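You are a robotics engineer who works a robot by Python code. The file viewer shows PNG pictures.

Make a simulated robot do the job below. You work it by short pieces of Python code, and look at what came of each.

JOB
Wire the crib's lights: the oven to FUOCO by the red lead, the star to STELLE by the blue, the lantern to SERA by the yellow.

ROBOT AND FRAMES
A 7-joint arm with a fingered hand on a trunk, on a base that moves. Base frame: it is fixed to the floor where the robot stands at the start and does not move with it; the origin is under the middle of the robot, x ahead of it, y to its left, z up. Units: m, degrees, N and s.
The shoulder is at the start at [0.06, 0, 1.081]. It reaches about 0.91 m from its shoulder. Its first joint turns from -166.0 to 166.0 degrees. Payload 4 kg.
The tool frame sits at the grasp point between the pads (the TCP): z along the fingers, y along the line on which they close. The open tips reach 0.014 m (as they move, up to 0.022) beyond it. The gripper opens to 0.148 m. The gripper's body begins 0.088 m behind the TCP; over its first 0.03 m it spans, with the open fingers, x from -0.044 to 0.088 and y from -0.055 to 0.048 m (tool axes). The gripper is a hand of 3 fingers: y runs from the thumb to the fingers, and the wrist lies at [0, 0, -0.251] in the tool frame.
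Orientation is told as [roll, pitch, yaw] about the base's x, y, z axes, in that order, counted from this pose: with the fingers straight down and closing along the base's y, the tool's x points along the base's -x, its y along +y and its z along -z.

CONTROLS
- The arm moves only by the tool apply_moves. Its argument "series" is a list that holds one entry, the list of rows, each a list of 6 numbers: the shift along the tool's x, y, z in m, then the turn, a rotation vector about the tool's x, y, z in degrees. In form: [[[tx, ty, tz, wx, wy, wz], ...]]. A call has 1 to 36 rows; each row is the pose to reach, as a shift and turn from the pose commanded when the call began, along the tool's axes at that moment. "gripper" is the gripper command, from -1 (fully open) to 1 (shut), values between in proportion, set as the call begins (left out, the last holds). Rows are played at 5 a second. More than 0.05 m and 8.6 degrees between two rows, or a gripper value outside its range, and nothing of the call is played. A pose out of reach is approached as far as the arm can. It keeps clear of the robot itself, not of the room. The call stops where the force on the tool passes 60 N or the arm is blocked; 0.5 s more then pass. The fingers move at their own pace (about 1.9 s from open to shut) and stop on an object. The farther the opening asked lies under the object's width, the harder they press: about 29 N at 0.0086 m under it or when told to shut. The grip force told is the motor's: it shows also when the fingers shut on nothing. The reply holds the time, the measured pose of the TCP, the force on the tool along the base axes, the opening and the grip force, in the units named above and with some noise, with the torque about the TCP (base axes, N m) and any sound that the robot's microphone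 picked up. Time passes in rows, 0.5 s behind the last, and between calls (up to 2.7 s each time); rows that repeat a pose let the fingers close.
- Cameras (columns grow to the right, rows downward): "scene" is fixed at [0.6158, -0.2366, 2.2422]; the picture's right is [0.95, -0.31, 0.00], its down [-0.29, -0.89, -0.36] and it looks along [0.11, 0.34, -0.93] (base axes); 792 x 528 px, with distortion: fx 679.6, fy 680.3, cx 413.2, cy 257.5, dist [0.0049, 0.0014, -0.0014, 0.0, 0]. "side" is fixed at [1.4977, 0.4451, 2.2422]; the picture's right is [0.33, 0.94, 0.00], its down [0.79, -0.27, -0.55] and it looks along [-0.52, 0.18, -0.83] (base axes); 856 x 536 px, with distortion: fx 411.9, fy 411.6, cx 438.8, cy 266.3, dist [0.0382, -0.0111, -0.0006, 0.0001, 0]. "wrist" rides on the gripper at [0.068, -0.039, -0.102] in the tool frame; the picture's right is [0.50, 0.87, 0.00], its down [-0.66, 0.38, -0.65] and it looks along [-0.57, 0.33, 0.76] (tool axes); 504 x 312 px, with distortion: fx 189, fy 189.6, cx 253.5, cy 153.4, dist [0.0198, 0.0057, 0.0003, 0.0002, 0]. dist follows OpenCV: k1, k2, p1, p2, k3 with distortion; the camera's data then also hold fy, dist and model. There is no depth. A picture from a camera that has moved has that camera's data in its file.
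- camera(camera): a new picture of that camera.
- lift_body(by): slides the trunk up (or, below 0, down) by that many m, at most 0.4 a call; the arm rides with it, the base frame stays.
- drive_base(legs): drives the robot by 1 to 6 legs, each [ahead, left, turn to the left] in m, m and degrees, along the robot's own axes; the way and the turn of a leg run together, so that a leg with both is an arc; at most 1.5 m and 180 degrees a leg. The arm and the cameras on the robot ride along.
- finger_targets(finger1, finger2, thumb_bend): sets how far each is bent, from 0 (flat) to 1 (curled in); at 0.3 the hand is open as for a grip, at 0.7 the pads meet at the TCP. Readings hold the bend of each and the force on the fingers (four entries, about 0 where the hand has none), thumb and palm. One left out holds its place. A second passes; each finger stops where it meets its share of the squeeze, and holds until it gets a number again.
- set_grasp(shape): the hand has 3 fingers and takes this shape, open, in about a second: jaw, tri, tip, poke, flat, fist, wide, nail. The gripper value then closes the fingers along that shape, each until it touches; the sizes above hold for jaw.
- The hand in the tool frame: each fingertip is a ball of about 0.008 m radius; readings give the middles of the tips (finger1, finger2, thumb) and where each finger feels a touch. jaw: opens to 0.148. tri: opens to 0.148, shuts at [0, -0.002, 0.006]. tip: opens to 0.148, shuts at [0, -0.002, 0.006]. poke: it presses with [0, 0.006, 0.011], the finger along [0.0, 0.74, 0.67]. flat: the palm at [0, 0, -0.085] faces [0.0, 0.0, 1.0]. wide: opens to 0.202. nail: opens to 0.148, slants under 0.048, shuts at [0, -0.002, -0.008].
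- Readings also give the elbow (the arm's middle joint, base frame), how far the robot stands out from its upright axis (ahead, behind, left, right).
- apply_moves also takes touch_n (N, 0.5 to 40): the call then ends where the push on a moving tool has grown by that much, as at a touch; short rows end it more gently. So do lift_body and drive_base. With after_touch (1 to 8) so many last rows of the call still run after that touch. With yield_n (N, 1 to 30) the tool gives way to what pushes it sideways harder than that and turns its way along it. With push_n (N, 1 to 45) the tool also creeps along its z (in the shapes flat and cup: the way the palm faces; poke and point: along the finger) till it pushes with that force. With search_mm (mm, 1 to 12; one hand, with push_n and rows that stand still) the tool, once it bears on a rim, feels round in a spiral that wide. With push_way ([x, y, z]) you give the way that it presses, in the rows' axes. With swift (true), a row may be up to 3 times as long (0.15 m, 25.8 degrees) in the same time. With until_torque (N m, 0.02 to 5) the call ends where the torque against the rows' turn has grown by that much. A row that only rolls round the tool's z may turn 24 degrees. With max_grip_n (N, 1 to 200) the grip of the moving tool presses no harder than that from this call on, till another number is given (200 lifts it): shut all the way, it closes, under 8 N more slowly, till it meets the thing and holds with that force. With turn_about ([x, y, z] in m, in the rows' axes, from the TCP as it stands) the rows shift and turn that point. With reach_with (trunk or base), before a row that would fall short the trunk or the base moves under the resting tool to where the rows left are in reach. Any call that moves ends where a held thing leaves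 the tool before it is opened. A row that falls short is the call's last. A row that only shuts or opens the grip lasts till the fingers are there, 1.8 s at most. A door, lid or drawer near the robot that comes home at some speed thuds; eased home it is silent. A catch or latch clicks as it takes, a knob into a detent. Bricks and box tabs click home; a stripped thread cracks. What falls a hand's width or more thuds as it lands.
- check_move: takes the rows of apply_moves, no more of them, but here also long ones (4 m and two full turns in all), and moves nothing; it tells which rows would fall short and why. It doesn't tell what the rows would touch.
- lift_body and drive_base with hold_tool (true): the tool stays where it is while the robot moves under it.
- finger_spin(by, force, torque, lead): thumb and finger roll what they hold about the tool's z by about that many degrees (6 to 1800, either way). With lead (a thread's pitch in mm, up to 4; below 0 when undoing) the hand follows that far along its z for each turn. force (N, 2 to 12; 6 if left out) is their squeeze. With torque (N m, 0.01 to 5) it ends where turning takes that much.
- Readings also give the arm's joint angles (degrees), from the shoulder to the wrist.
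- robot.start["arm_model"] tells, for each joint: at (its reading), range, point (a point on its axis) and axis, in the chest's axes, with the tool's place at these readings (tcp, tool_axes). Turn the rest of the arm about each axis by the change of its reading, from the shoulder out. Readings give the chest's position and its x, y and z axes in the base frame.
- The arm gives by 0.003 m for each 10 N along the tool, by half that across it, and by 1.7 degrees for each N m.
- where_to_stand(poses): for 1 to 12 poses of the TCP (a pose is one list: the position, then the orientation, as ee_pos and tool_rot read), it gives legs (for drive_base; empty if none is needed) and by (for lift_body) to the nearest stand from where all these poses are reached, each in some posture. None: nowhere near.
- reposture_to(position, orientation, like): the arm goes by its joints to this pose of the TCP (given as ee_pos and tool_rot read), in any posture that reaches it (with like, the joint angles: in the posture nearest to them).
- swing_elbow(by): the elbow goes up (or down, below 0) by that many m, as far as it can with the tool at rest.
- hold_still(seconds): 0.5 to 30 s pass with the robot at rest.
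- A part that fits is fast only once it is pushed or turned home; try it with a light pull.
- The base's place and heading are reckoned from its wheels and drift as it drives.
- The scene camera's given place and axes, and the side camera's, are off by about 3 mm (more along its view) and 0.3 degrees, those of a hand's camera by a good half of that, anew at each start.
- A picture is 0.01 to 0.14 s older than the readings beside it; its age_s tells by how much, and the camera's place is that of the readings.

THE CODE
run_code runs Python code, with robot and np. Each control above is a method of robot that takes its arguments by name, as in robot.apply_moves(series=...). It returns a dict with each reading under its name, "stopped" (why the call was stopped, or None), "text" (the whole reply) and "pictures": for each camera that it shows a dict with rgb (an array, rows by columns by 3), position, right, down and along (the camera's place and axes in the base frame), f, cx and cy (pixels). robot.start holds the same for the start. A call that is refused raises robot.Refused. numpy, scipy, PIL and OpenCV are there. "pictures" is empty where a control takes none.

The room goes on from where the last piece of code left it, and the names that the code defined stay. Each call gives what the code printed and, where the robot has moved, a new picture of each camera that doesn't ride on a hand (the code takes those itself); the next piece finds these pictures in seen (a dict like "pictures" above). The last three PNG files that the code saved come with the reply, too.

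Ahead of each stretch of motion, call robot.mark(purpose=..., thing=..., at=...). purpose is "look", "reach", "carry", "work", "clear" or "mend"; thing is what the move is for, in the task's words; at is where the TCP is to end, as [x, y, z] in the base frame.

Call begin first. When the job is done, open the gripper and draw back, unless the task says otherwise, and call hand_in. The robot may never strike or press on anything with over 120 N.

Request:
begin()

```text
The code runs in /workdir/runs/start0.
clock: 0.0
ee_pos: [0.3212, -0.1408, 1.0528]
tool_rot: [0.0, 0.1, 0.0]
wrist_force: [0.2, 0.7, 0.8]
moment: [0.0, 0.02, 0.01]
finger_gap: 0.148
finger_force: 0.1
shape: jaw
bend: [0.3, 0.3, 0.3]
finger forces: [0.0, 0.1, 0.1, 0.1, 0.0, 0.1]
fingertips: [[0.0706, 0.0408, 0.0055], [-0.0716, 0.0412, 0.006], [-0.0001, -0.0823, 0.0062]]
joint angles: [-18.4, -10.3, -42.1, 124.8, -7.7, 63.1, -109.7]
elbow: [0.0354, -0.0328, 1.4172]
trunk travel left (down, up): [-0.516, 0.074]
robot x, y, heading: [-0.0015, -0.0001, 0.3]
stands out: [0.404, 0.285, 0.339, 0.261]
chest position: [-0.0, 0.0002, 1.0808]
chest axes: [[1.0, 0.0, 0.0], [0.0, 1.0, 0.0], [0.0, 0.0, 1.0]]
at 0 s; pictures: scene, side
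```

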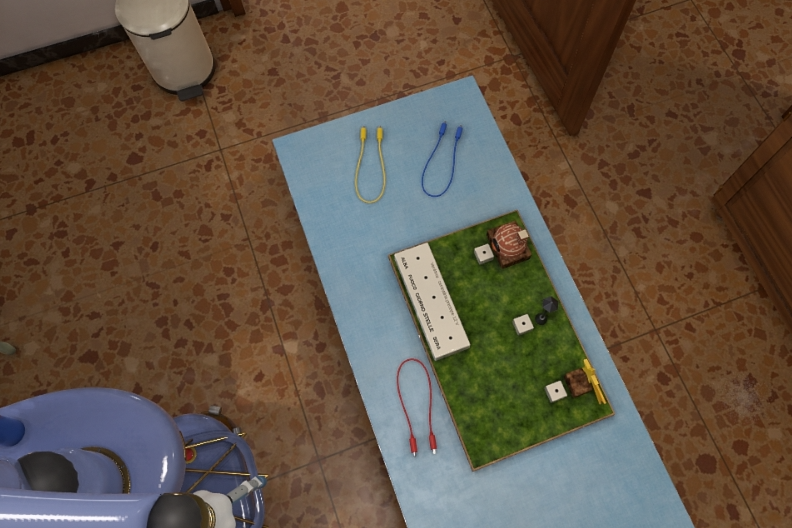

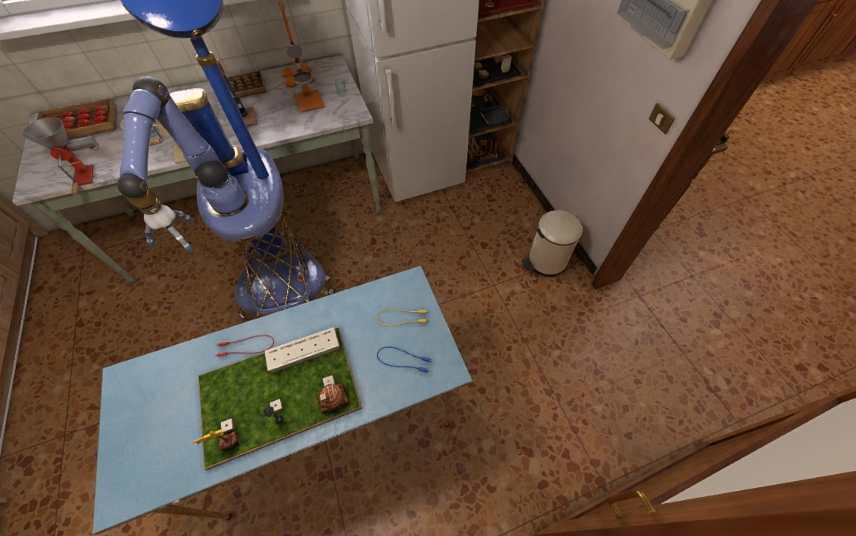

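```python
import cv2, json
from PIL import Image
s=robot.start
for k,v in s.items():
    if k not in('pictures',): print(k, v)
for k,p in s['pictures'].items():
    print(k,{a:b for a,b in p.items() if a!='rgb'})
def crop(img,x0,y0,x1,y1,sc,name):
    c=img[y0:y1,x0:x1]
    c=cv2.resize(c,None,fx=sc,fy=sc,interpolation=cv2.INTER_CUBIC)
    Image.fromarray(c).save(name)
sc=s['pictures']['scene']['rgb']; sd=s['pictures']['side']['rgb']
crop(sc,370,190,630,480,4,'a.png')
crop(sc,330,100,490,220,7,'b.png')
crop(sd,180,290,450,480,5,'c.png')
```

```text
stopped None
text clock: 0.0
ee_pos: [0.3212, -0.1408, 1.0528]
tool_rot: [0.0, 0.1, 0.0]
wrist_force: [0.2, 0.7, 0.8]
moment: [0.0, 0.02, 0.01]
finger_gap: 0.148
finger_force: 0.1
shape: jaw
bend: [0.3, 0.3, 0.3]
finger forces: [0.0, 0.1, 0.1, 0.1, 0.0, 0.1]
fingertips: [[0.0706, 0.0408, 0.0055], [-0.0716, 0.0412, 0.006], [-0.0001, -0.0823, 0.0062]]
joint angles: [-18.4, -10.3, -42.1, 124.8, -7.7, 63.1, -109.7]
elbow: [0.0354, -0.0328, 1.4172]
trunk travel left (down, up): [-0.516, 0.074]
robot x, y, heading: [-0.0015, -0.0001, 0.3]
stands out: [0.404, 0.285, 0.339, 0.261]
chest position: [-0.0, 0.0002, 1.0808]
chest axes: [[1.0, 0.0, 0.0], [0.0, 1.0, 0.0], [0.0, 0.0, 1.0]]
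clock 0.0
ee_pos [0.3212, -0.1408, 1.0528]
tool_rot [0.0, 0.1, 0.0]
wrist_force [0.2, 0.7, 0.8]
moment [0.0, 0.02, 0.01]
finger_gap 0.148
finger_force 0.1
shape jaw
bend [0.3, 0.3, 0.3]
finger forces [0.0, 0.1, 0.1, 0.1, 0.0, 0.1]
fingertips [[0.0706, 0.0408, 0.0055], [-0.0716, 0.0412, 0.006], [-0.0001, -0.0823, 0.0062]]
joint angles [-18.4, -10.3, -42.1, 124.8, -7.7, 63.1, -109.7]
elbow [0.0354, -0.0328, 1.4172]
trunk travel left (down, up) [-0.516, 0.074]
robot x, y, heading [-0.0015, -0.0001, 0.3]
stands out [0.404, 0.285, 0.339, 0.261]
chest position [-0.0, 0.0002, 1.0808]
chest axes [[1.0, 0.0, 0.0], [0.0, 1.0, 0.0], [0.0, 0.0, 1.0]]
arm_model {'at': [-18.43, -10.28, -42.14, 124.81, -7.71, 63.06, -109.73], 'range': [[-164.0, 164.0], [-84.0, 118.0], [-147.0, 147.0], [2.0, 147.0], [-164.0, 164.0], [-115.0, 115.0], [-172.0, 172.0]], 'point': [[0.06, 0.0, -0.1617], [0.06, 0.0, 0.0002], [0.0429, -0.0057, 0.0996], [0.0361, -0.0338, 0.3362], [0.1367, -0.0751, 0.3216], [0.3212, -0.1413, 0.222], [0.3212, -0.1413, 0.152]], 'axis': [[0.0, 0.0, -1.0], [-0.3161, 0.9487, 0.0], [-0.1692, -0.0564, 0.984], [0.3919, 0.9122, 0.1197], [0.8391, -0.301, -0.4531], [0.3377, 0.9413, 0.0], [0.0, 0.0, -1.0]], 'slides': [False, False, False, False, False, False, False], 'tcp': [0.3212, -0.1413, -0.0287], 'tool_axes': [[-1.0, 0.0001, 0.0], [0.0001, 1.0, 0.0], [0.0, 0.0, -1.0]]}
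scene {'position': array([ 0.6158, -0.2366,  2.2422]), 'right': array([ 0.9492, -0.3147,  0.    ]), 'down': array([-0.2937, -0.8859, -0.359 ]), 'along': array([ 0.113 ,  0.3408, -0.9333]), 'f': 679.6, 'cx': 413.2, 'cy': 257.5, 'fy': 680.3, 'dist': array([ 0.0049,  0.0014, -0.0014,  0.    ,  0.    ]), 'model': 'radial', 'age_s': 0.095}
wrist {'position': array([ 0.253 , -0.1793,  1.1543]), 'right': array([-5.010e-01,  8.655e-01,  7.000e-04]), 'down': array([0.6541, 0.378 , 0.6553]), 'along': array([ 0.5668,  0.3288, -0.7554]), 'f': 189.0, 'cx': 253.5, 'cy': 153.4, 'fy': 189.6, 'dist': array([0.0198, 0.0057, 0.0003, 0.0002, 0.    ]), 'model': 'radial', 'age_s': 0.047}
side {'position': array([1.4977, 0.4451, 2.2422]), 'right': array([0.3286, 0.9445, 0.    ]), 'down': array([ 0.7863, -0.2736, -0.554 ]), 'along': array([-0.5232,  0.1821, -0.8325]), 'f': 411.9, 'cx': 438.8, 'cy': 266.3, 'fy': 411.6, 'dist': array([ 0.0382, -0.0111, -0.0006,  0.0001,  0.    ]), 'model': 'radial', 'age_s': 0.09}
at 0 s; pictures: a.png, b.png, c.png
```

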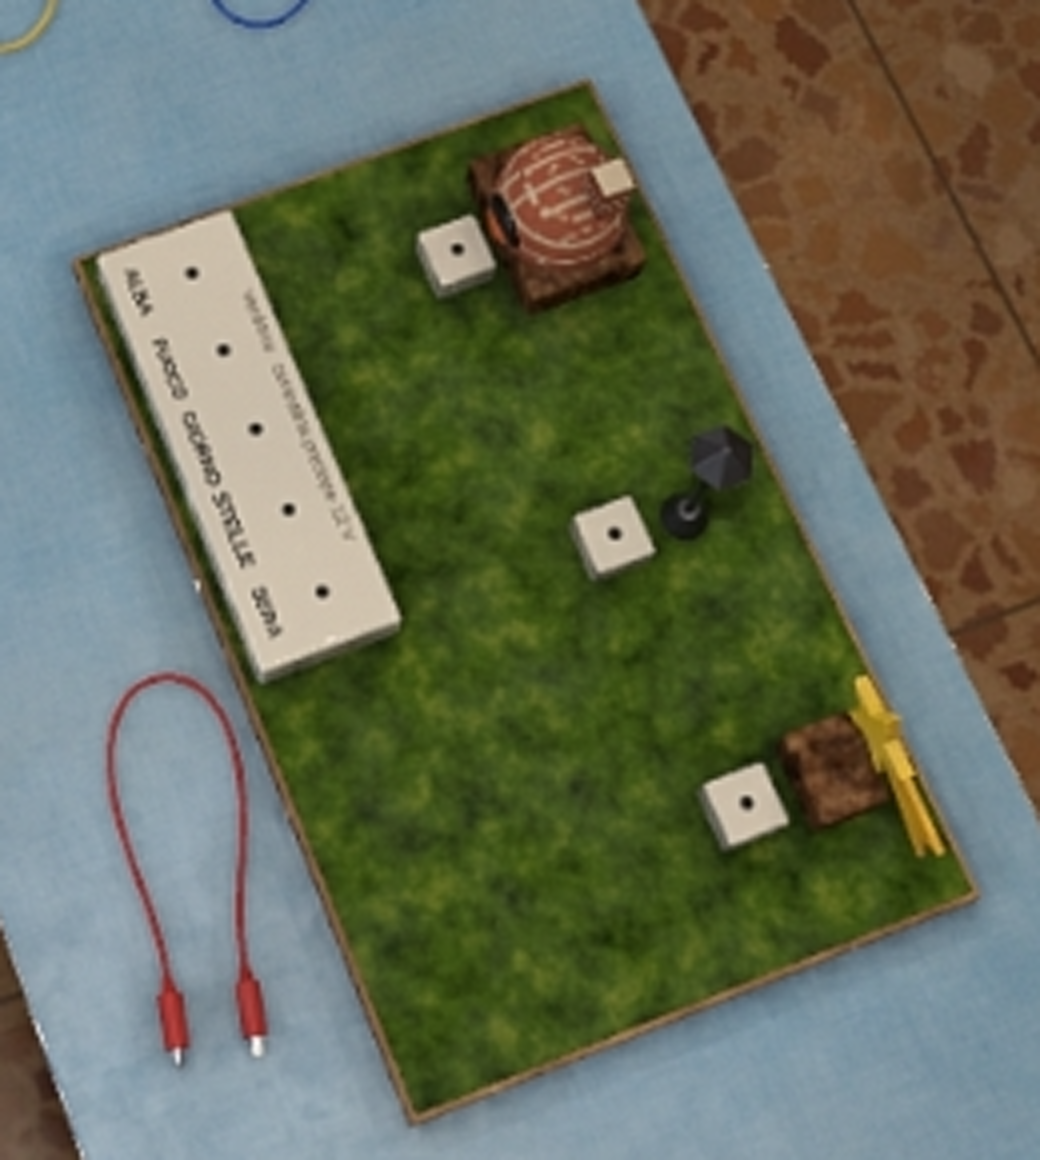

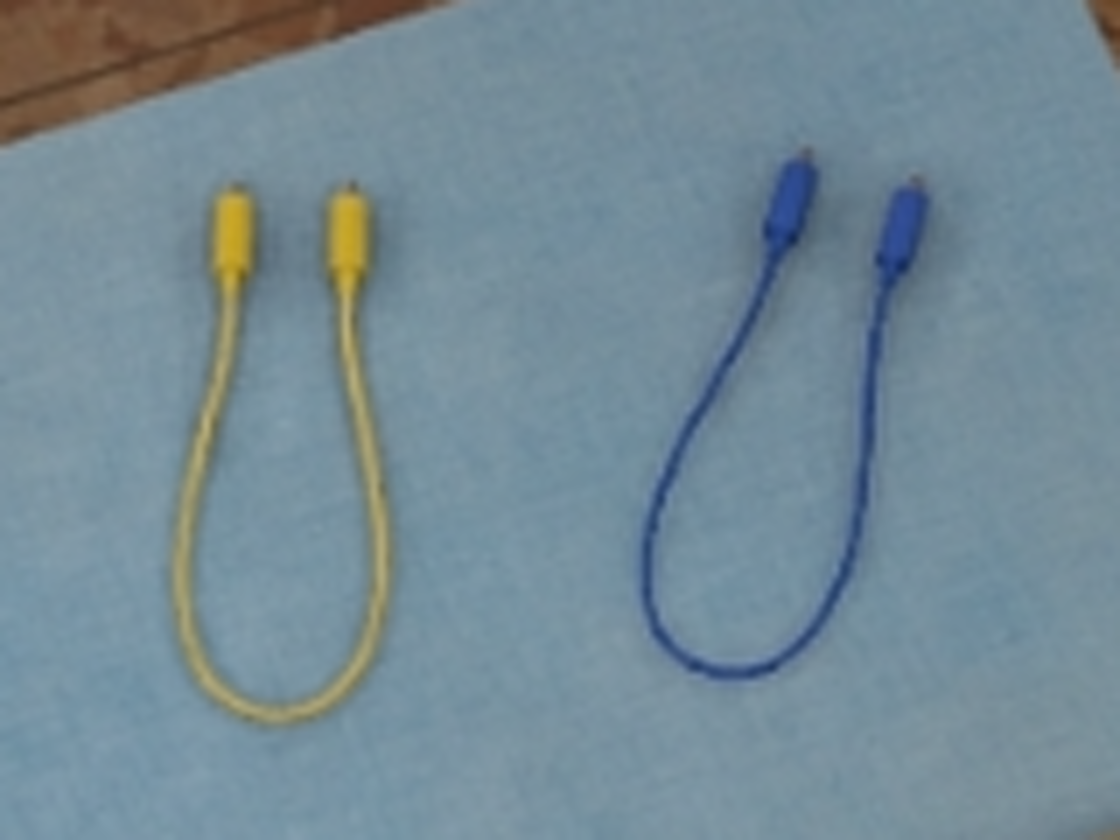

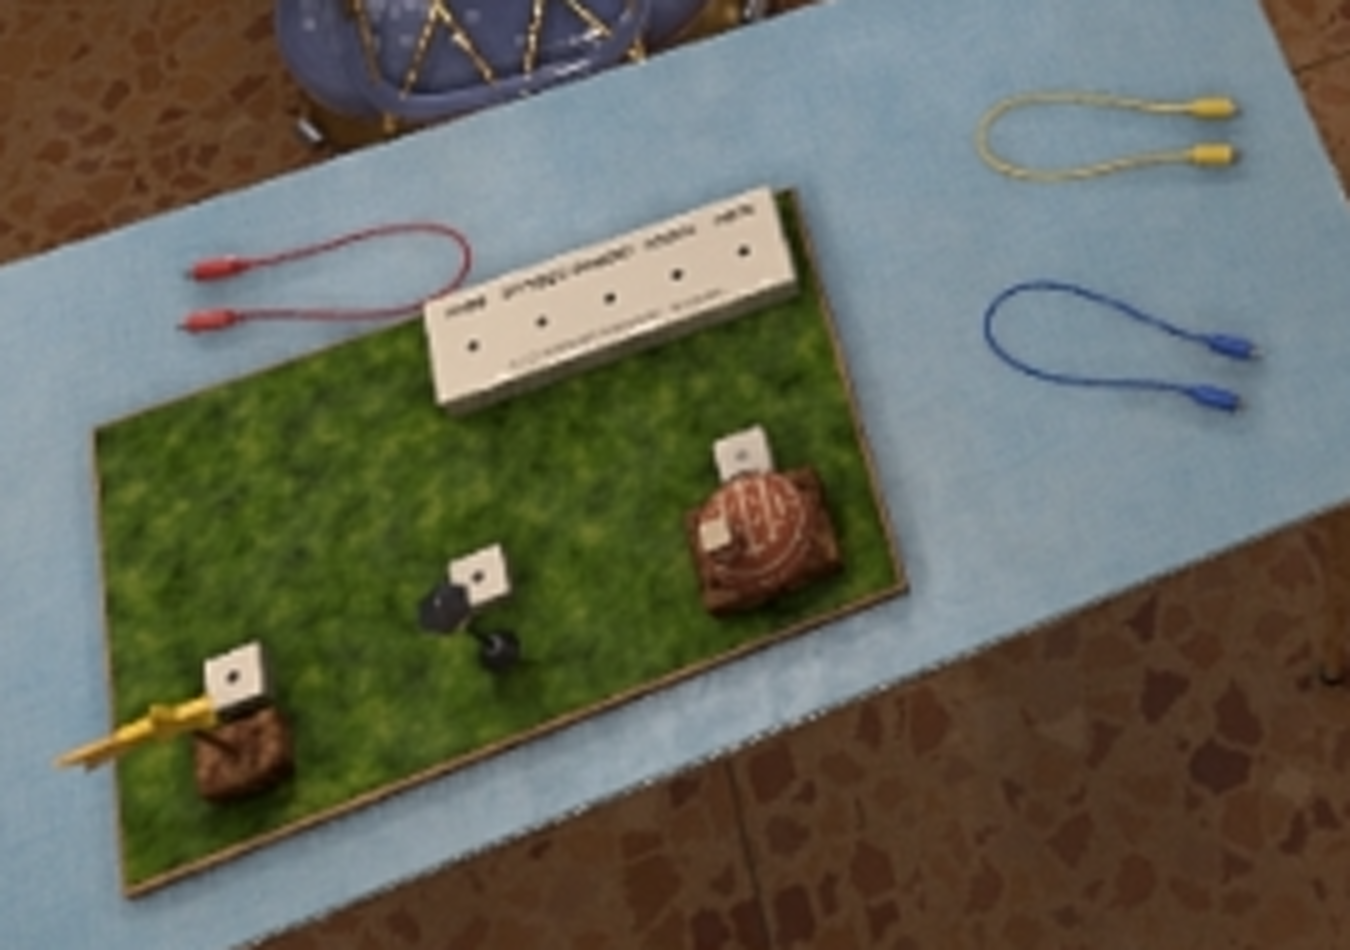

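```python
def grab(name,n=1):
    ps=[robot.camera(camera=name)['pictures'][name] for _ in range(n)]
    p=dict(ps[-1]); p['rgb']=np.mean([q['rgb'].astype(float) for q in ps],0).round().astype(np.uint8)
    return p
def Kd(p): return np.array([[p['f'],0,p['cx']],[0,p['fy'],p['cy']],[0,0,1.]]),np.array(p['dist'],float)
def Rc(p):
    M=np.array([p['right'],p['down'],p['along']],float)
    U,_,V=np.linalg.svd(M); return U@V
def ray(p,uv):
    K,d=Kd(p); n=cv2.undistortPoints(np.array([[uv]],float),K,d)[0,0]
    v=Rc(p).T@np.array([n[0],n[1],1]); return np.array(p['position'],float),v/np.linalg.norm(v)
def proj(p,X):
    X=np.atleast_2d(np.array(X,float)); K,d=Kd(p); c=(X-p['position'])@Rc(p).T
    return cv2.projectPoints(c,np.zeros(3),np.zeros(3),K,d)[0][:,0]
def onz(p,uv,z):
    o,v=ray(p,uv); return o+v*(z-o[2])/v[2]
def tri(*obs):
    A=np.zeros((3,3));b=np.zeros(3);rs=[ray(p,uv) for p,uv in obs]
    for o,v in rs:
        M=np.eye(3)-np.outer(v,v);A+=M;b+=M@o
    X=np.linalg.solve(A,b)
    return X,[float(np.linalg.norm(np.cross(X-o,v))) for o,v in rs]
import time
t=time.time()
S0=grab('scene',8); D0=grab('side',8); W0=grab('wrist',4)
print(time.time()-t)
def zoom(p,x0,y0,x1,y1,sc,name,marks=None,grid=None):
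    img=p['rgb'] if isinstance(p,dict) else p
    c=cv2.resize(img[y0:y1,x0:x1],None,fx=sc,fy=sc,interpolation=cv2.INTER_CUBIC).copy()
    if grid:
        for x in range((x0//grid+1)*grid,x1,grid):
            X=int((x-x0+.5)*sc); cv2.line(c,(X,0),(X,8),(255,255,0),1); cv2.putText(c,str(x),(X-12,22),0,.4,(255,255,0),1)
        for y in range((y0//grid+1)*grid,y1,grid):
            Y=int((y-y0+.5)*sc); cv2.line(c,(0,Y),(8,Y),(255,255,0),1); cv2.putText(c,str(y),(10,Y+4),0,.4,(255,255,0),1)
    if marks is not None:
        for m in marks:
            cv2.drawMarker(c,(int(round((m[0]-x0+.5)*sc-.5)),int(round((m[1]-y0+.5)*sc-.5))),(0,255,255),cv2.MARKER_CROSS,9,1)
    if name: Image.fromarray(c).save(name)
    return c
def dark(p,uv,r=3):
    g=p['rgb'].astype(float).mean(2); x,y=int(round(uv[0])),int(round(uv[1]))
    w=g[y-r:y+r+1,x-r:x+r+1]; bg=np.percentile(w,75); m=np.clip(bg-w-8,0,None)
    yy,xx=np.mgrid[y-r:y+r+1,x-r:x+r+1]; return np.array([(m*xx).sum()/m.sum(),(m*yy).sum()/m.sum()])
ca=lambda x,y:(370+(x+.5)/4-.5,190+(y+.5)/4-.5)
cc=lambda x,y:(180+(x+.5)/5-.5,290+(y+.5)/5-.5)
cb=lambda x,y:(330+(x+.5)/7-.5,100+(y+.5)/7-.5)
H={}
for n,a,b in [('ALBA',(192,273),(743,251)),('FUOCO',(223,350),(677,274)),('GIORNO',(255,429),(609,298)),('STELLE',(289,510),(542,321)),('SERA',(322,592),(473,346)),('oven',(457,249),(741,456)),('lantern',(614,533),(478,577)),('star',(747,803),(233,677))]:
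    u=dark(S0,ca(*a)); v=dark(D0,cc(*b),2); X,e=tri((S0,u),(D0,v)); H[n]=X; print(n,u.round(1),v.round(1),X.round(4),np.round(e,4))
for n,a,b in [('board nl',ca(76,260),cc(797,187)),('board fl',ca(592,82),cc(908,585)),('board fr',ca(978,893),cc(127,895)),('board nr',ca(414,1120),cc(95,430)),
  ('red1',ca(174,1020),cc(215,269)),('red2',ca(252,1008),cc(210,321)),('y1',cb(233,232),cc(1213,108)),('y2',cb(349,232),cc(1212,155)),('b1',cb(792,200),cc(1232,347)),('b2',cb(903,228),cc(1218,398)),
  ('lantern top',ca(724,458),cc(441,606)),('chimney',ca(613,177),cc(714,533)),('star l',ca(862,680),cc(212,708)),('star r',ca(935,853),cc(60,762)),('tableNL',(273,141),(421,267)),('tableFL',(472,76),(472,380))]:
    X,e=tri((S0,a),(D0,b)); print(n,X.round(4),np.round(e,4))
zoom(W0,0,0,504,312,2,'a.png')
zoom(S0,395,420,450,465,18,'b.png',grid=5)
zoom(S0,350,115,475,150,10,'c.png',grid=5)
```

```text
18.564718008041382
ALBA [417.5 257.8] [328.3 339.8] [0.7933 0.2674 0.8509] [0.0004 0.0004]
FUOCO [425.4 277.1] [314.9 344.5] [0.7954 0.2193 0.8511] [0.0006 0.0006]
GIORNO [433.5 296.8] [301.5 349.2] [0.7975 0.1714 0.8511] [0.0007 0.0007]
STELLE [441.7 316.9] [287.9 353.9] [0.7995 0.1237 0.851 ] [0.0006 0.0006]
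SERA [450.1 337.5] [274.2 358.7] [0.8015 0.0761 0.8509] [0.0005 0.0005]
oven [484.  251.8] [328.1 380.8] [0.9386 0.2377 0.8421] [0.0005 0.0005]
lantern [523.2 322.9] [274.8 405.2] [0.9612 0.0582 0.8431] [0.0011 0.0011]
star [556.2 390.3] [226.1 424.9] [ 0.9724 -0.0955  0.8429] [0.0006 0.0006]
board nl [0.7377 0.3095 0.8145] [0.0009 0.0009]
board fl [1.0537 0.3211 0.8147] [0.0015 0.0015]
board fr [ 1.0746 -0.1733  0.8162] [0.0004 0.0004]
board nr [ 0.7593 -0.1869  0.8158] [0.0002 0.0002]
red1 [ 0.6606 -0.1031  0.8142] [0.0007 0.0007]
red2 [ 0.7001 -0.1095  0.8121] [0.0005 0.0005]
y1 [0.7755 0.6289 0.8136] [0.0014 0.0014]
y2 [0.8137 0.6159 0.814 ] [0.0016 0.0016]
b1 [0.9637 0.5823 0.8107] [0.0009 0.0009]
b2 [0.9965 0.5607 0.8097] [0.0004 0.0004]
lantern top [1.0056 0.0596 0.931 ] [0. 0.]
chimney [1.0129 0.2234 0.9201] [0.0006 0.0006]
star l [ 1.0235 -0.0689  0.942 ] [0.0013 0.0013]
star r [ 1.0239 -0.1552  0.9378] [0.0004 0.0004]
tableNL [0.5622 0.6913 0.7888] [0.0008 0.0008]
tableFL [1.087  0.7125 0.7966] [0.0007 0.0007]
at 0 s; pictures: a.png, b.png, c.png
```

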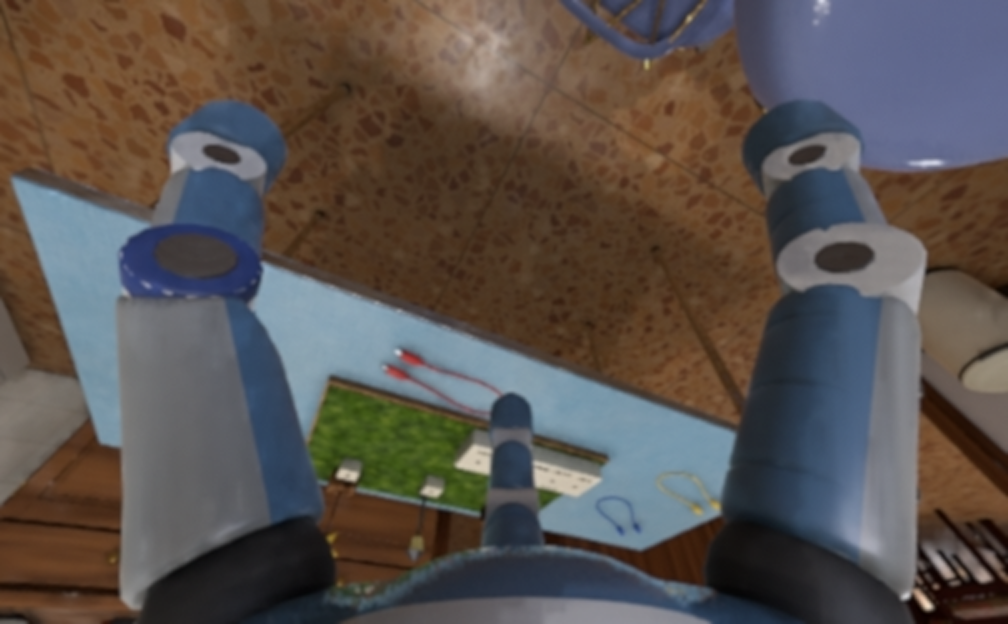

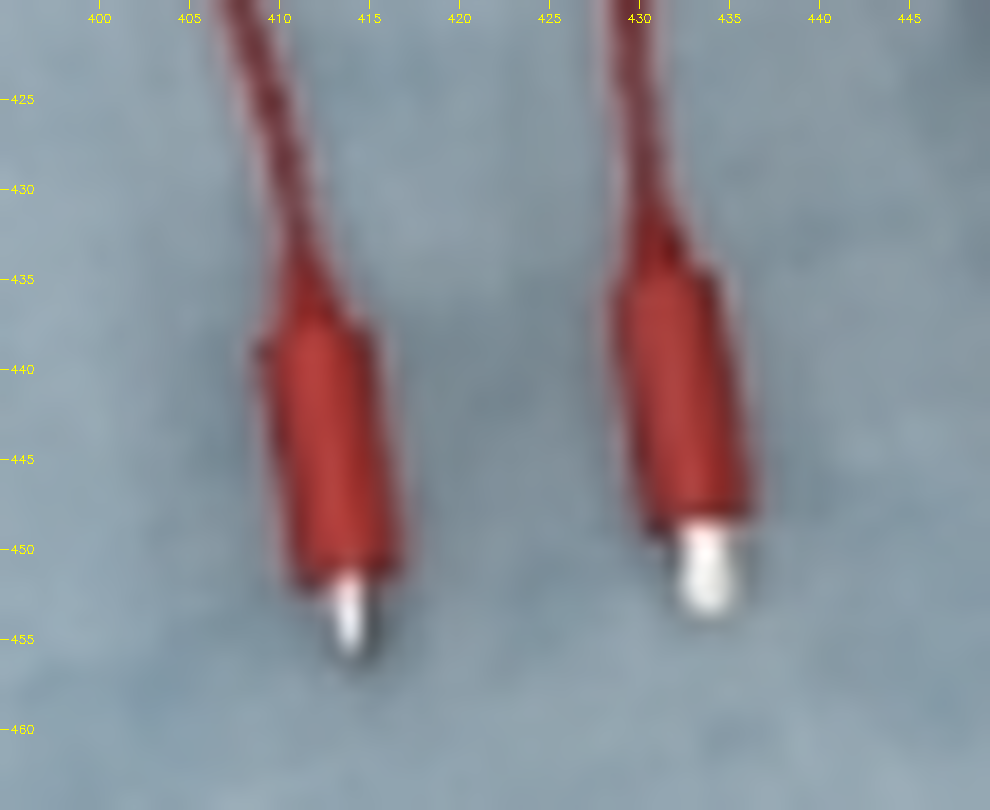

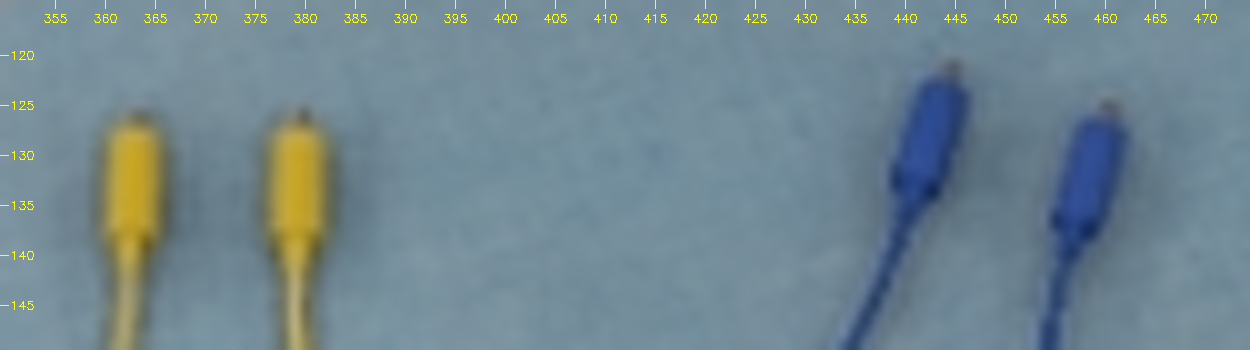

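```python
from scipy.spatial.transform import Rotation as Rot, Slerp
from scipy.optimize import least_squares
R0=np.diag([-1.,1,-1])
def rpy2R(r): return Rot.from_euler('xyz',r,degrees=True).as_matrix()@R0
def R2rpy(R): return Rot.from_matrix(R@R0.T).as_euler('xyz',degrees=True)
AM=robot.start['arm_model']
QA=np.array(AM['at']);PT=np.array(AM['point']);AX=np.array(AM['axis']);AX/=np.linalg.norm(AX,axis=1)[:,None];RG=np.array(AM['range'])
def fk(q,chest=np.array([0,0,1.0808]),Rch=np.eye(3)):
    R=Rch.copy();t=np.array(chest,float);pts=[]
    for i in range(7):
        pts.append(R@PT[i]+t)
        Ri=Rot.from_rotvec(AX[i]*np.radians(q[i]-QA[i])).as_matrix()
        t=t+R@(PT[i]-Ri@PT[i]);R=R@Ri
    return R@np.array(AM['tcp'])+t,R@np.array(AM['tool_axes']).T,np.array(pts)
print(fk(QA))
print(np.linalg.norm(PT[3]-PT[1]),np.linalg.norm(PT[5]-PT[3]))
# lead lengths
for n,pts,f in [('red',[(170,985),(150,915),(125,840),(110,760),(118,705),(145,681),(175,677),(210,700),(235,750),(243,830),(241,910),(248,975)],ca),('yel',[(232,275),(222,380),(190,480),(180,590),(205,680),(280,717),(350,680),(383,590),(375,470),(350,360),(348,275)],cb),('blu',[(780,245),(735,350),(675,460),(647,570),(665,645),(735,676),(810,640),(855,540),(872,400),(880,320),(893,272)],cb)]:
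    P=np.array([onz(S0,f(*u),0.807) for u in pts]); print(n,np.linalg.norm(np.diff(P,axis=0),axis=1).sum())
for n,a,b,c in [('r1',(412.1,438),(413.8,451.6),(414.2,456)),('r2',(431.4,435),(433.3,448.7),(433.9,453.3)),('y1',(362.6,138.4),(363,126.8),(363.2,125)),('y2',(379.1,138.4),(379.4,126.8),(379.6,125)),('b1',(440.9,133.7),(444,122.8),(445,120.7)),('b2',(456.7,137.8),(459.9,126.5),(460.6,124.5))]:
    A,B,C=[onz(S0,u,0.811) for u in(a,b,c)]; print(n,A.round(4),B.round(4),np.linalg.norm(B-A).round(4),np.linalg.norm(C-B).round(4),np.degrees(np.arctan2(*(B-A)[[1,0]])).round(1))
for a,b in [((273,141),None),((407,527),None),((472,76),None),((692,527),None)]: print(onz(S0,a,0.804).round(3))
zoom(S0,0,370,300,528,4,'a.png')
zoom(D0,100,60,340,330,4,'b.png')
```

```text
(array([ 0.3212, -0.1413,  1.0521]), array([[-1.e+00,  1.e-04,  0.e+00],
       [ 1.e-04,  1.e+00,  0.e+00],
       [ 0.e+00,  0.e+00, -1.e+00]]), array([[ 0.06  ,  0.    ,  0.9191],
       [ 0.06  ,  0.    ,  1.081 ],
       [ 0.0429, -0.0057,  1.1804],
       [ 0.0361, -0.0338,  1.417 ],
       [ 0.1367, -0.0751,  1.4024],
       [ 0.3212, -0.1413,  1.3028],
       [ 0.3212, -0.1413,  1.2328]]))
0.3385404702542962 0.3253919175394496
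red 0.3543115471894524
yel 0.37173543945459875
blu 0.3646157085278573
r1 [ 0.6624 -0.089   0.811 ] [ 0.6572 -0.1156  0.811 ] 0.0271 0.0087 -101.0
r2 [ 0.7018 -0.0958  0.811 ] [ 0.6967 -0.1227  0.811 ] 0.0274 0.0091 -100.8
y1 [0.7699 0.6169 0.811 ] [0.7802 0.6476 0.811 ] 0.0324 0.0051 71.4
y2 [0.8078 0.6044 0.811 ] [0.8181 0.635  0.811 ] 0.0324 0.0051 71.4
b1 [0.9539 0.5697 0.811 ] [0.9711 0.5962 0.811 ] 0.0316 0.0065 57.0
b2 [0.9864 0.5469 0.811 ] [1.0044 0.5742 0.811 ] 0.0327 0.0059 56.6
[0.562 0.682 0.804]
[ 0.6   -0.247  0.804]
[1.085 0.707 0.804]
[ 1.132 -0.423  0.804]
at 0 s; pictures: a.png, b.png
```

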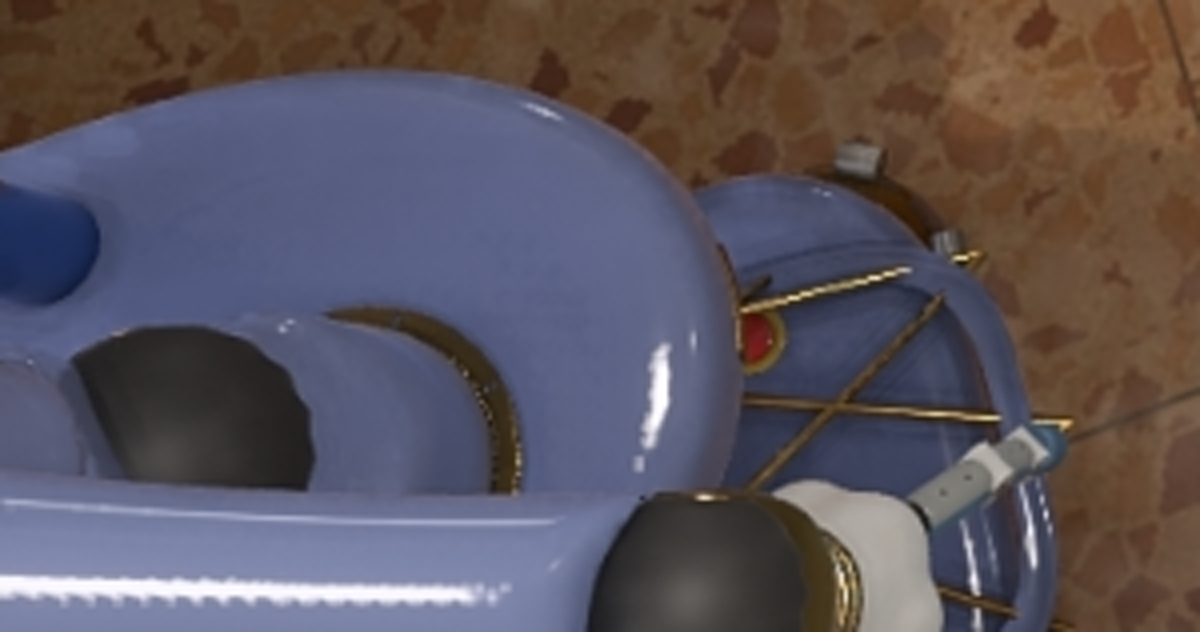

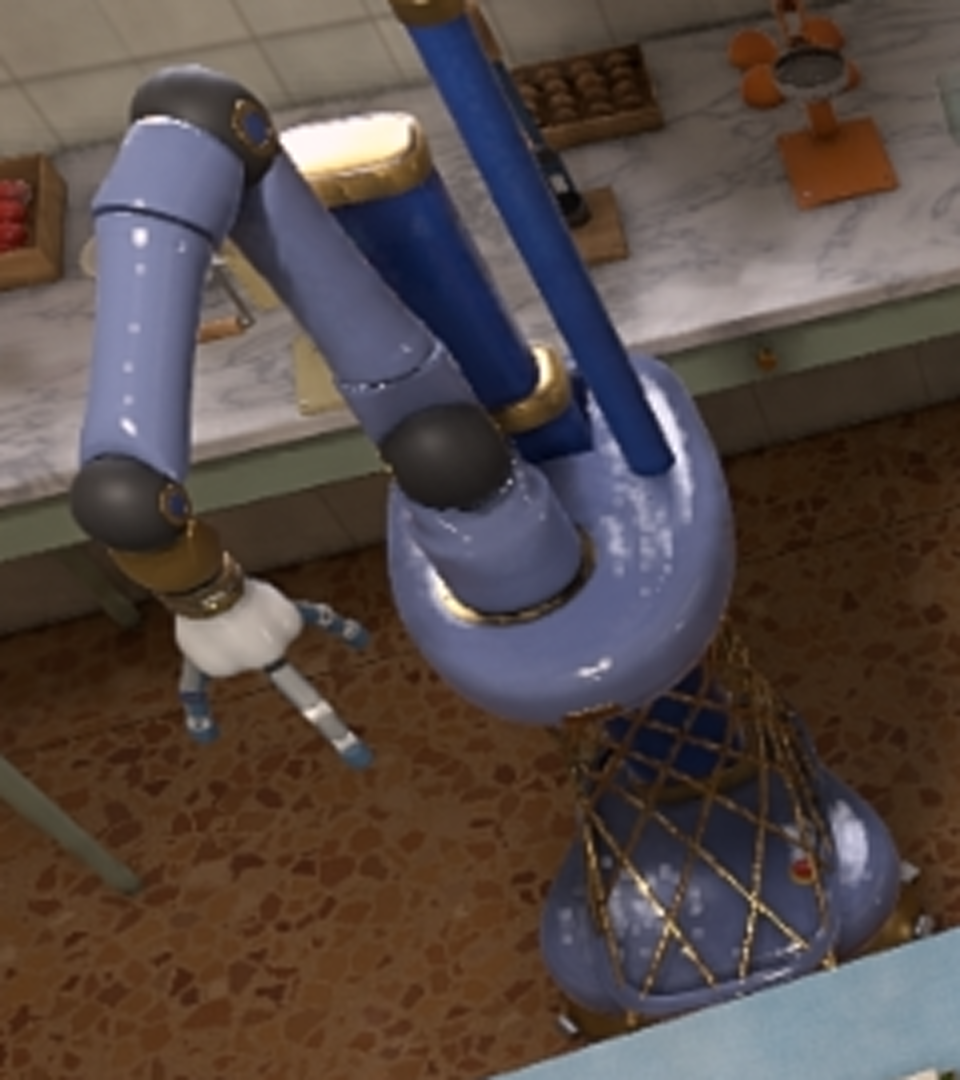

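```python
def az(a): return np.array([np.cos(np.radians(a)),np.sin(np.radians(a)),0.])
UP=np.array([0,0,1.])
def Rpick(a,t):
    # pin points along azimuth a; fingers slant t degrees from the vertical toward the pin; thumb on top
    t=np.radians(t); z=az(a)*np.sin(t)-UP*np.cos(t); y=-az(a)*np.cos(t)-UP*np.sin(t)
    return np.column_stack([np.cross(y,z),y,z])
def Rins(a,b): return Rpick(a,-b)   # hand leans b degrees toward azimuth a, thumb under it
def ik(p,R,q0,chest):
    def f(q):
        P,Q,pts=fk(q,chest)
        return np.r_[(P-p)*100,Rot.from_matrix(Q@R.T).as_rotvec()*30,(q-q0)*0.0005]
    r=least_squares(f,np.clip(q0,RG[:,0]+1,RG[:,1]-1),bounds=(RG[:,0],RG[:,1]))
    return r.x,np.linalg.norm(r.fun[:6])
poses={'r2':([0.70,-0.10,0.817],Rpick(-101,50)),'r1':([0.66,-0.10,0.817],Rpick(-101,50)),
 'FUOCO':([0.795,0.219,0.88],Rins(180,38)),'r1b':([0.68,-0.05,0.817],Rpick(-110,50)),'oven':([0.939,0.238,0.87],Rins(215,38)),
 'b1':([0.957,0.575,0.817],Rpick(57,50)),'STELLE':([0.80,0.124,0.88],Rins(180,38)),'b2':([0.9,0.45,0.817],Rpick(70,50)),'star':([0.972,-0.096,0.87],Rins(220,38)),
 'y':([0.81,0.61,0.817],Rpick(71,50)),'SERA':([0.80,0.076,0.88],Rins(200,38)),'lantern':([0.961,0.058,0.87],Rins(150,38))}
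print(robot.where_to_stand(poses=[list(map(float,p))+list(map(float,R2rpy(R))) for p,R in poses.values()]))
for ch in ([0.24,0.12,1.0808],[0.26,0.16,1.0]):
    print(ch); q=QA.copy(); Rp=R0; pp=np.array([0.3212,-0.1413,1.052])+np.array(ch)-[0,0,1.0808]
    for n,(p,R) in poses.items():
        sl=Slerp([0,1],Rot.from_matrix([Rp,R]))
        for u in np.linspace(.2,1,5): q,e=ik(pp+(np.array(p)-pp)*u,sl(u).as_matrix(),q,ch)
        Rp=R;pp=np.array(p); print(n,R2rpy(R).round(0),q.round(0),round(e,2),fk(q,ch)[2][3].round(2))
```

```text
{'stopped': None, 'text': 'legs: [[0.375, 0.075, 0.0]]\nby: -0.2', 'legs': [[0.375, 0.075, 0.0]], 'by': -0.2, 'pictures': {}}
[0.24, 0.12, 1.0808]
r2 [-50.   0. -11.] [-31.  63. -45. 107. -18.  33. -61.] 0.0 [0.58 0.26 1.21]
r1 [-50.   0. -11.] [-34.  62. -47. 116. -18.  27. -59.] 0.0 [0.57 0.27 1.22]
FUOCO [ 38.   0. -90.] [-22.  29.  -7. 128.  30. -15. -14.] 0.0 [0.48 0.19 1.36]
r1b [-50.   0. -20.] [-28.  58. -34. 106. -23.  46. -48.] 0.0 [0.58 0.25 1.23]
oven [ 38.   0. -55.] [ 12.  49.  22.  91.  28.  11. -63.] 0.0 [0.57 0.08 1.28]
b1 [-50.   0. 147.] [-29.  76.  -3.  47.  69.  25.  96.] 0.0 [0.59 0.28 1.13]
STELLE [ 38.   0. -90.] [ -3.  28.  -2. 130.  -1. -16.   3.] 0.0 [0.49 0.13 1.36]
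b2 [-50.   0. 160.] [-2. 66. 22. 76. 61. 27. 65.] 0.0 [0.62 0.15 1.19]
star [ 38.   0. -50.] [ 41.  72.  30.  45.   9.  54. -78.] 0.0 [ 0.56 -0.08  1.16]
y [-50.   0. 161.] [-15.  67.  32.  80.  76.   9.  55.] 0.0 [0.61 0.22 1.19]
SERA [ 38.   0. -70.] [ 50.  37.  41. 125. -11.  -5. -30.] 0.0 [ 0.46 -0.04  1.33]
lantern [  38.    0. -120.] [-27.  56. -40.  87.  34.  14.  11.] 0.0 [0.57 0.24 1.24]
[0.26, 0.16, 1.0]
r2 [-50.   0. -11.] [-28.  50. -48. 113. -29.  34. -63.] 0.0 [0.57 0.26 1.2 ]
r1 [-50.   0. -11.] [-32.  48. -51. 122. -31.  29. -60.] 0.0 [0.56 0.27 1.21]
FUOCO [ 38.   0. -90.] [-33.  14. -24. 132.  28.  -2. -17.] 0.0 [0.42 0.21 1.32]
r1b [-50.   0. -20.] [-28.  46. -40. 113. -28.  47. -53.] 0.0 [0.56 0.26 1.21]
oven [ 38.   0. -55.] [  6.  36.   7.  96.  47.  25. -76.] 0.0 [0.54 0.14 1.25]
b1 [-50.   0. 147.] [-29.  59.  -7.  67.  79.  28.  86.] 0.0 [0.59 0.31 1.14]
STELLE [ 38.   0. -90.] [ 23.  14.  19. 132.   3.  -2. -10.] 0.0 [0.43 0.13 1.32]
b2 [-50.   0. 160.] [ 3. 52. 23. 88. 59. 30. 68.] 0.0 [0.61 0.16 1.18]
star [ 38.   0. -50.] [ 44.  67.  31.  40.   9.  64. -77.] 0.0 [ 0.57 -0.05  1.1 ]
y [-50.   0. 161.] [-10.  52.  32.  94.  75.  11.  60.] 0.0 [0.6  0.23 1.18]
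SERA [ 38.   0. -70.] [ 70.  28.  57. 125.  11.  10. -53.] 0.0 [0.41 0.   1.29]
lantern [  38.    0. -120.] [-24.  44. -39.  92.  23.  18.  12.] 0.0 [0.56 0.24 1.22]
at 0 s; pictures: scene, side
```

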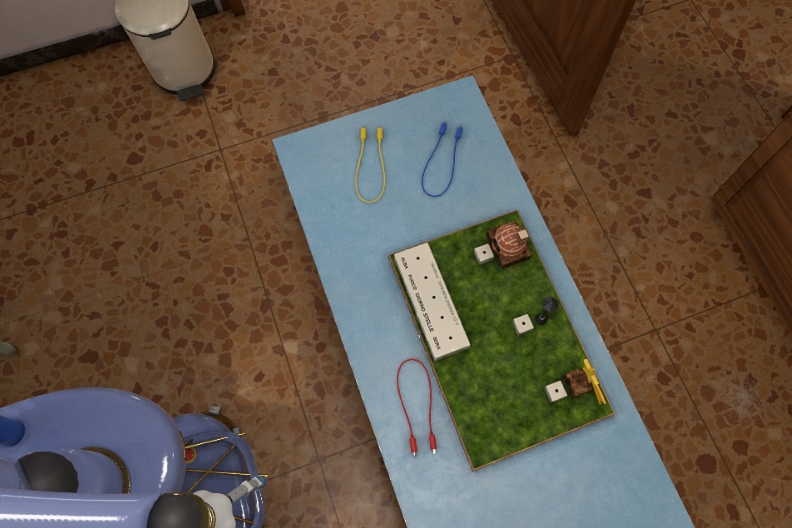

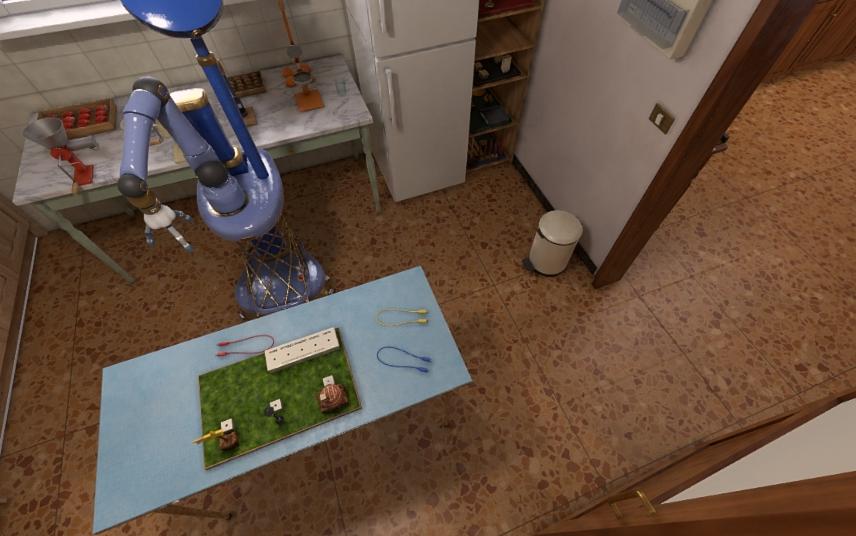

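```python
LAST={}
def show(r,extra=()):
    global LAST
    LAST=r
    keys=['stopped','clock','ee_pos','tool_rot','wrist_force','moment','finger_gap','finger_force','bend','finger forces','fingertips','joint angles']
    print(' | '.join(f"{k}: {r.get(k)}" for k in keys))
    known=set(keys)|{'text','pictures','shape','elbow','trunk travel left (down, up)','robot x, y, heading','stands out','chest position','chest axes'}
    for k in r:
        if k not in known: print('  +',k,r[k])
    for l in r['text'].split('\n'):
        if l.split(':')[0] not in r: print('  >',l)
def pose(r=None):
    r=r or LAST; return np.array(r['ee_pos'],float),rpy2R(r['tool_rot'])
CMD={}
def sync(r=None):
    CMD['p'],CMD['R']=pose(r)
def rows_of(ps):
    p0,Rr=CMD['p'],CMD['R']
    return [list(map(float,np.r_[Rr.T@(p-p0),np.degrees(Rot.from_matrix(Rr.T@R).as_rotvec())])) for p,R in ps]
def path(way,v=0.04,w=7.0,ease=True,nmin=1):
    # smooth path from the commanded pose through the waypoints [(p,R),...]
    from scipy.interpolate import PchipInterpolator
    P=[CMD['p']]+[np.array(a,float) for a,b in way]; Rs=[CMD['R']]+[b for a,b in way]
    d=[max(np.linalg.norm(P[i+1]-P[i])/v,np.degrees(Rot.from_matrix(Rs[i].T@Rs[i+1]).magnitude())/w,1e-3) for i in range(len(way))]
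    s=np.r_[0,np.cumsum(d)]; f=PchipInterpolator(s,np.array(P)); sl=Slerp(s,Rot.from_matrix(Rs))
    n=max(nmin,int(np.ceil(s[-1]*(1.15 if ease else 1)-1e-6)))
    while True:
        u=np.arange(1,n+1)/n
        if ease and n>3:
            vel=np.minimum(1,np.minimum((np.arange(n)+1)/2.,(n-np.arange(n))/3.)); u=np.cumsum(vel)/vel.sum()
        t=np.clip(u*s[-1],0,s[-1]); out=[(f(a),sl(a).as_matrix()) for a in t]
        al=[(P[0],Rs[0])]+out
        if all(np.linalg.norm(al[i+1][0]-al[i][0])<0.049 and np.degrees(Rot.from_matrix(al[i][1].T@al[i+1][1]).magnitude())<8.4 for i in range(n)): return out
        n+=1
def play(ps,quiet=False,**kw):
    global LAST
    for i in range(0,len(ps),36):
        c=ps[i:i+36]; r=robot.apply_moves(series=[rows_of(c)],**kw); LAST=r
        if r['stopped'] or 'push_n' in kw or 'yield_n' in kw: sync(r); break
        CMD['p'],CMD['R']=c[-1]
    if not quiet: show(r)
    return r
def check(ps): print(robot.check_move(series=[rows_of(ps[:36])])['text'])
def gv(gap): return float(1-2*gap/0.148)
robot.mark(purpose='reach',thing='red lead',at=[0.571,-0.021,1.053])
r=robot.drive_base(legs=[[0.25,0.12,0]]); show(r); sync(r); print(r['robot x, y, heading'],r['chest position'],r['stands out'])
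hov=np.array([0.7015,-0.085,0.875])
ps=path([(hov,Rpick(-101,48))]); print(len(ps)); check(ps)
```

```text
stopped: None | clock: 2.5 | ee_pos: [0.5709, -0.0208, 1.0521] | tool_rot: [0.0, 0.1, 0.1] | wrist_force: [1.1, -0.7, 0.1] | moment: [0.01, 0.03, 0.0] | finger_gap: 0.148 | finger_force: 0.0 | bend: [0.3, 0.3, 0.3] | finger forces: [0.0, 0.0, 0.1, 0.1, 0.1, 0.1] | fingertips: [[0.0706, 0.0408, 0.0055], [-0.0716, 0.0412, 0.006], [-0.0001, -0.0823, 0.0062]] | joint angles: [-18.4, -10.3, -42.1, 124.8, -7.7, 63.1, -109.7]
[0.2481, 0.1196, 0.1] [0.2497, 0.1211, 1.0804] [0.404, 0.341, 0.34, 0.307]
9
every row is in reach
fingertips at the last pose, as now bent (base frame): [[0.636, -0.048, 0.841], [0.775, -0.075, 0.841], [0.69, -0.142, 0.932]]
at 2 s; pictures: scene, side
```

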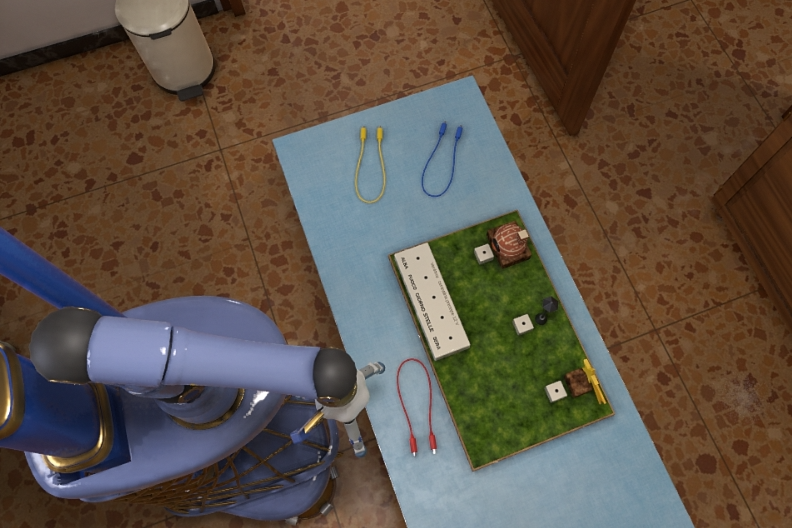

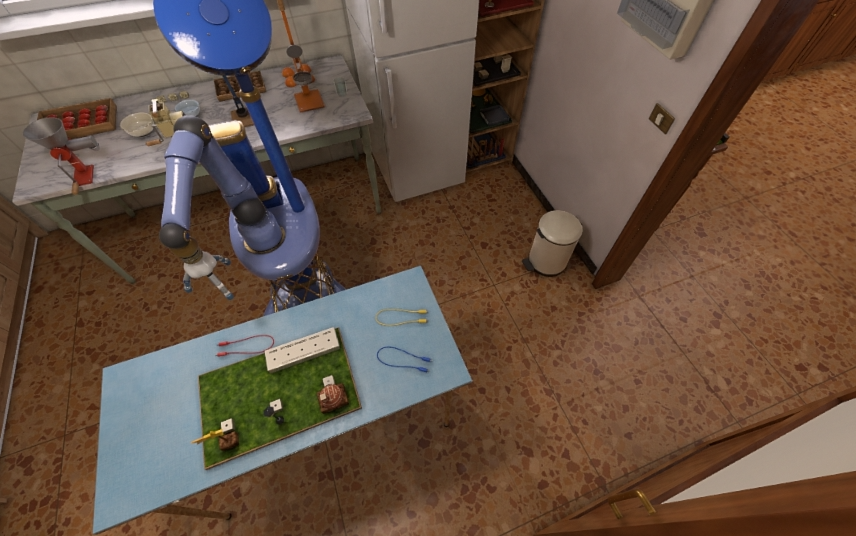

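```python
def wshot(n=2):
    ps=[robot.camera(camera='wrist') for _ in range(n)]
    p=dict(ps[-1]['pictures']['wrist']); p['rgb']=np.mean([q['pictures']['wrist']['rgb'].astype(float) for q in ps],0).round().astype(np.uint8)
    for k in('position','right','down','along'): p[k]=np.mean([q['pictures']['wrist'][k] for q in ps],0)
    p['keys']=list(ps[-1].keys()); p['tp'],p['tR']=pose(ps[-1]) if 'ee_pos' in ps[-1] else pose()
    p['tips']=np.array(LAST['fingertips'])
    return p
W1=wshot(); S1=grab('scene',2); D1=grab('side',2)
print(W1['keys'])
robot.mark(purpose='reach',thing='red lead, first plug',at=[0.70,-0.10,0.817])
ps=path([(hov,Rpick(-101,48))],v=0.03,w=6)
r=play(ps,gripper=gv(0.030))
W2=wshot(3)
tp,tR=pose(); tips=tp+np.array(r['fingertips'])@tR.T
zoom(W2,0,0,504,312,3,'a.png',marks=list(proj(W2,tips))+list(proj(W2,[[0.7018,-0.0958,0.811],[0.6967,-0.1227,0.811],[0.6624,-0.089,0.811],[0.6572,-0.1156,0.811]])),grid=20)
zoom(W1,0,0,504,312,3,'b.png',marks=proj(W1,list(H.values())),grid=20)
```

```text
['stopped', 'text', 'taken', 'pictures']
stopped: None | clock: 4.9 | ee_pos: [0.7014, -0.0835, 0.8755] | tool_rot: [-47.8, -0.2, -11.0] | wrist_force: [-0.3, -0.2, 0.5] | moment: [0.04, 0.0, -0.01] | finger_gap: 0.0328 | finger_force: 0.1 | bend: [0.64, 0.64, 0.6] | finger forces: [0.1, 0.0, 0.0, 0.1, 0.0, 0.1] | fingertips: [[0.0164, 0.01, 0.0049], [-0.0168, 0.0102, 0.0051], [-0.0001, -0.0249, 0.0056]] | joint angles: [-29.4, 49.2, -40.8, 111.9, -28.7, 38.9, -56.7]
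  + joints allow a turn about the tool's z of [300.0, -140.0]
at 5 s; pictures: scene, side, a.png, b.png
```

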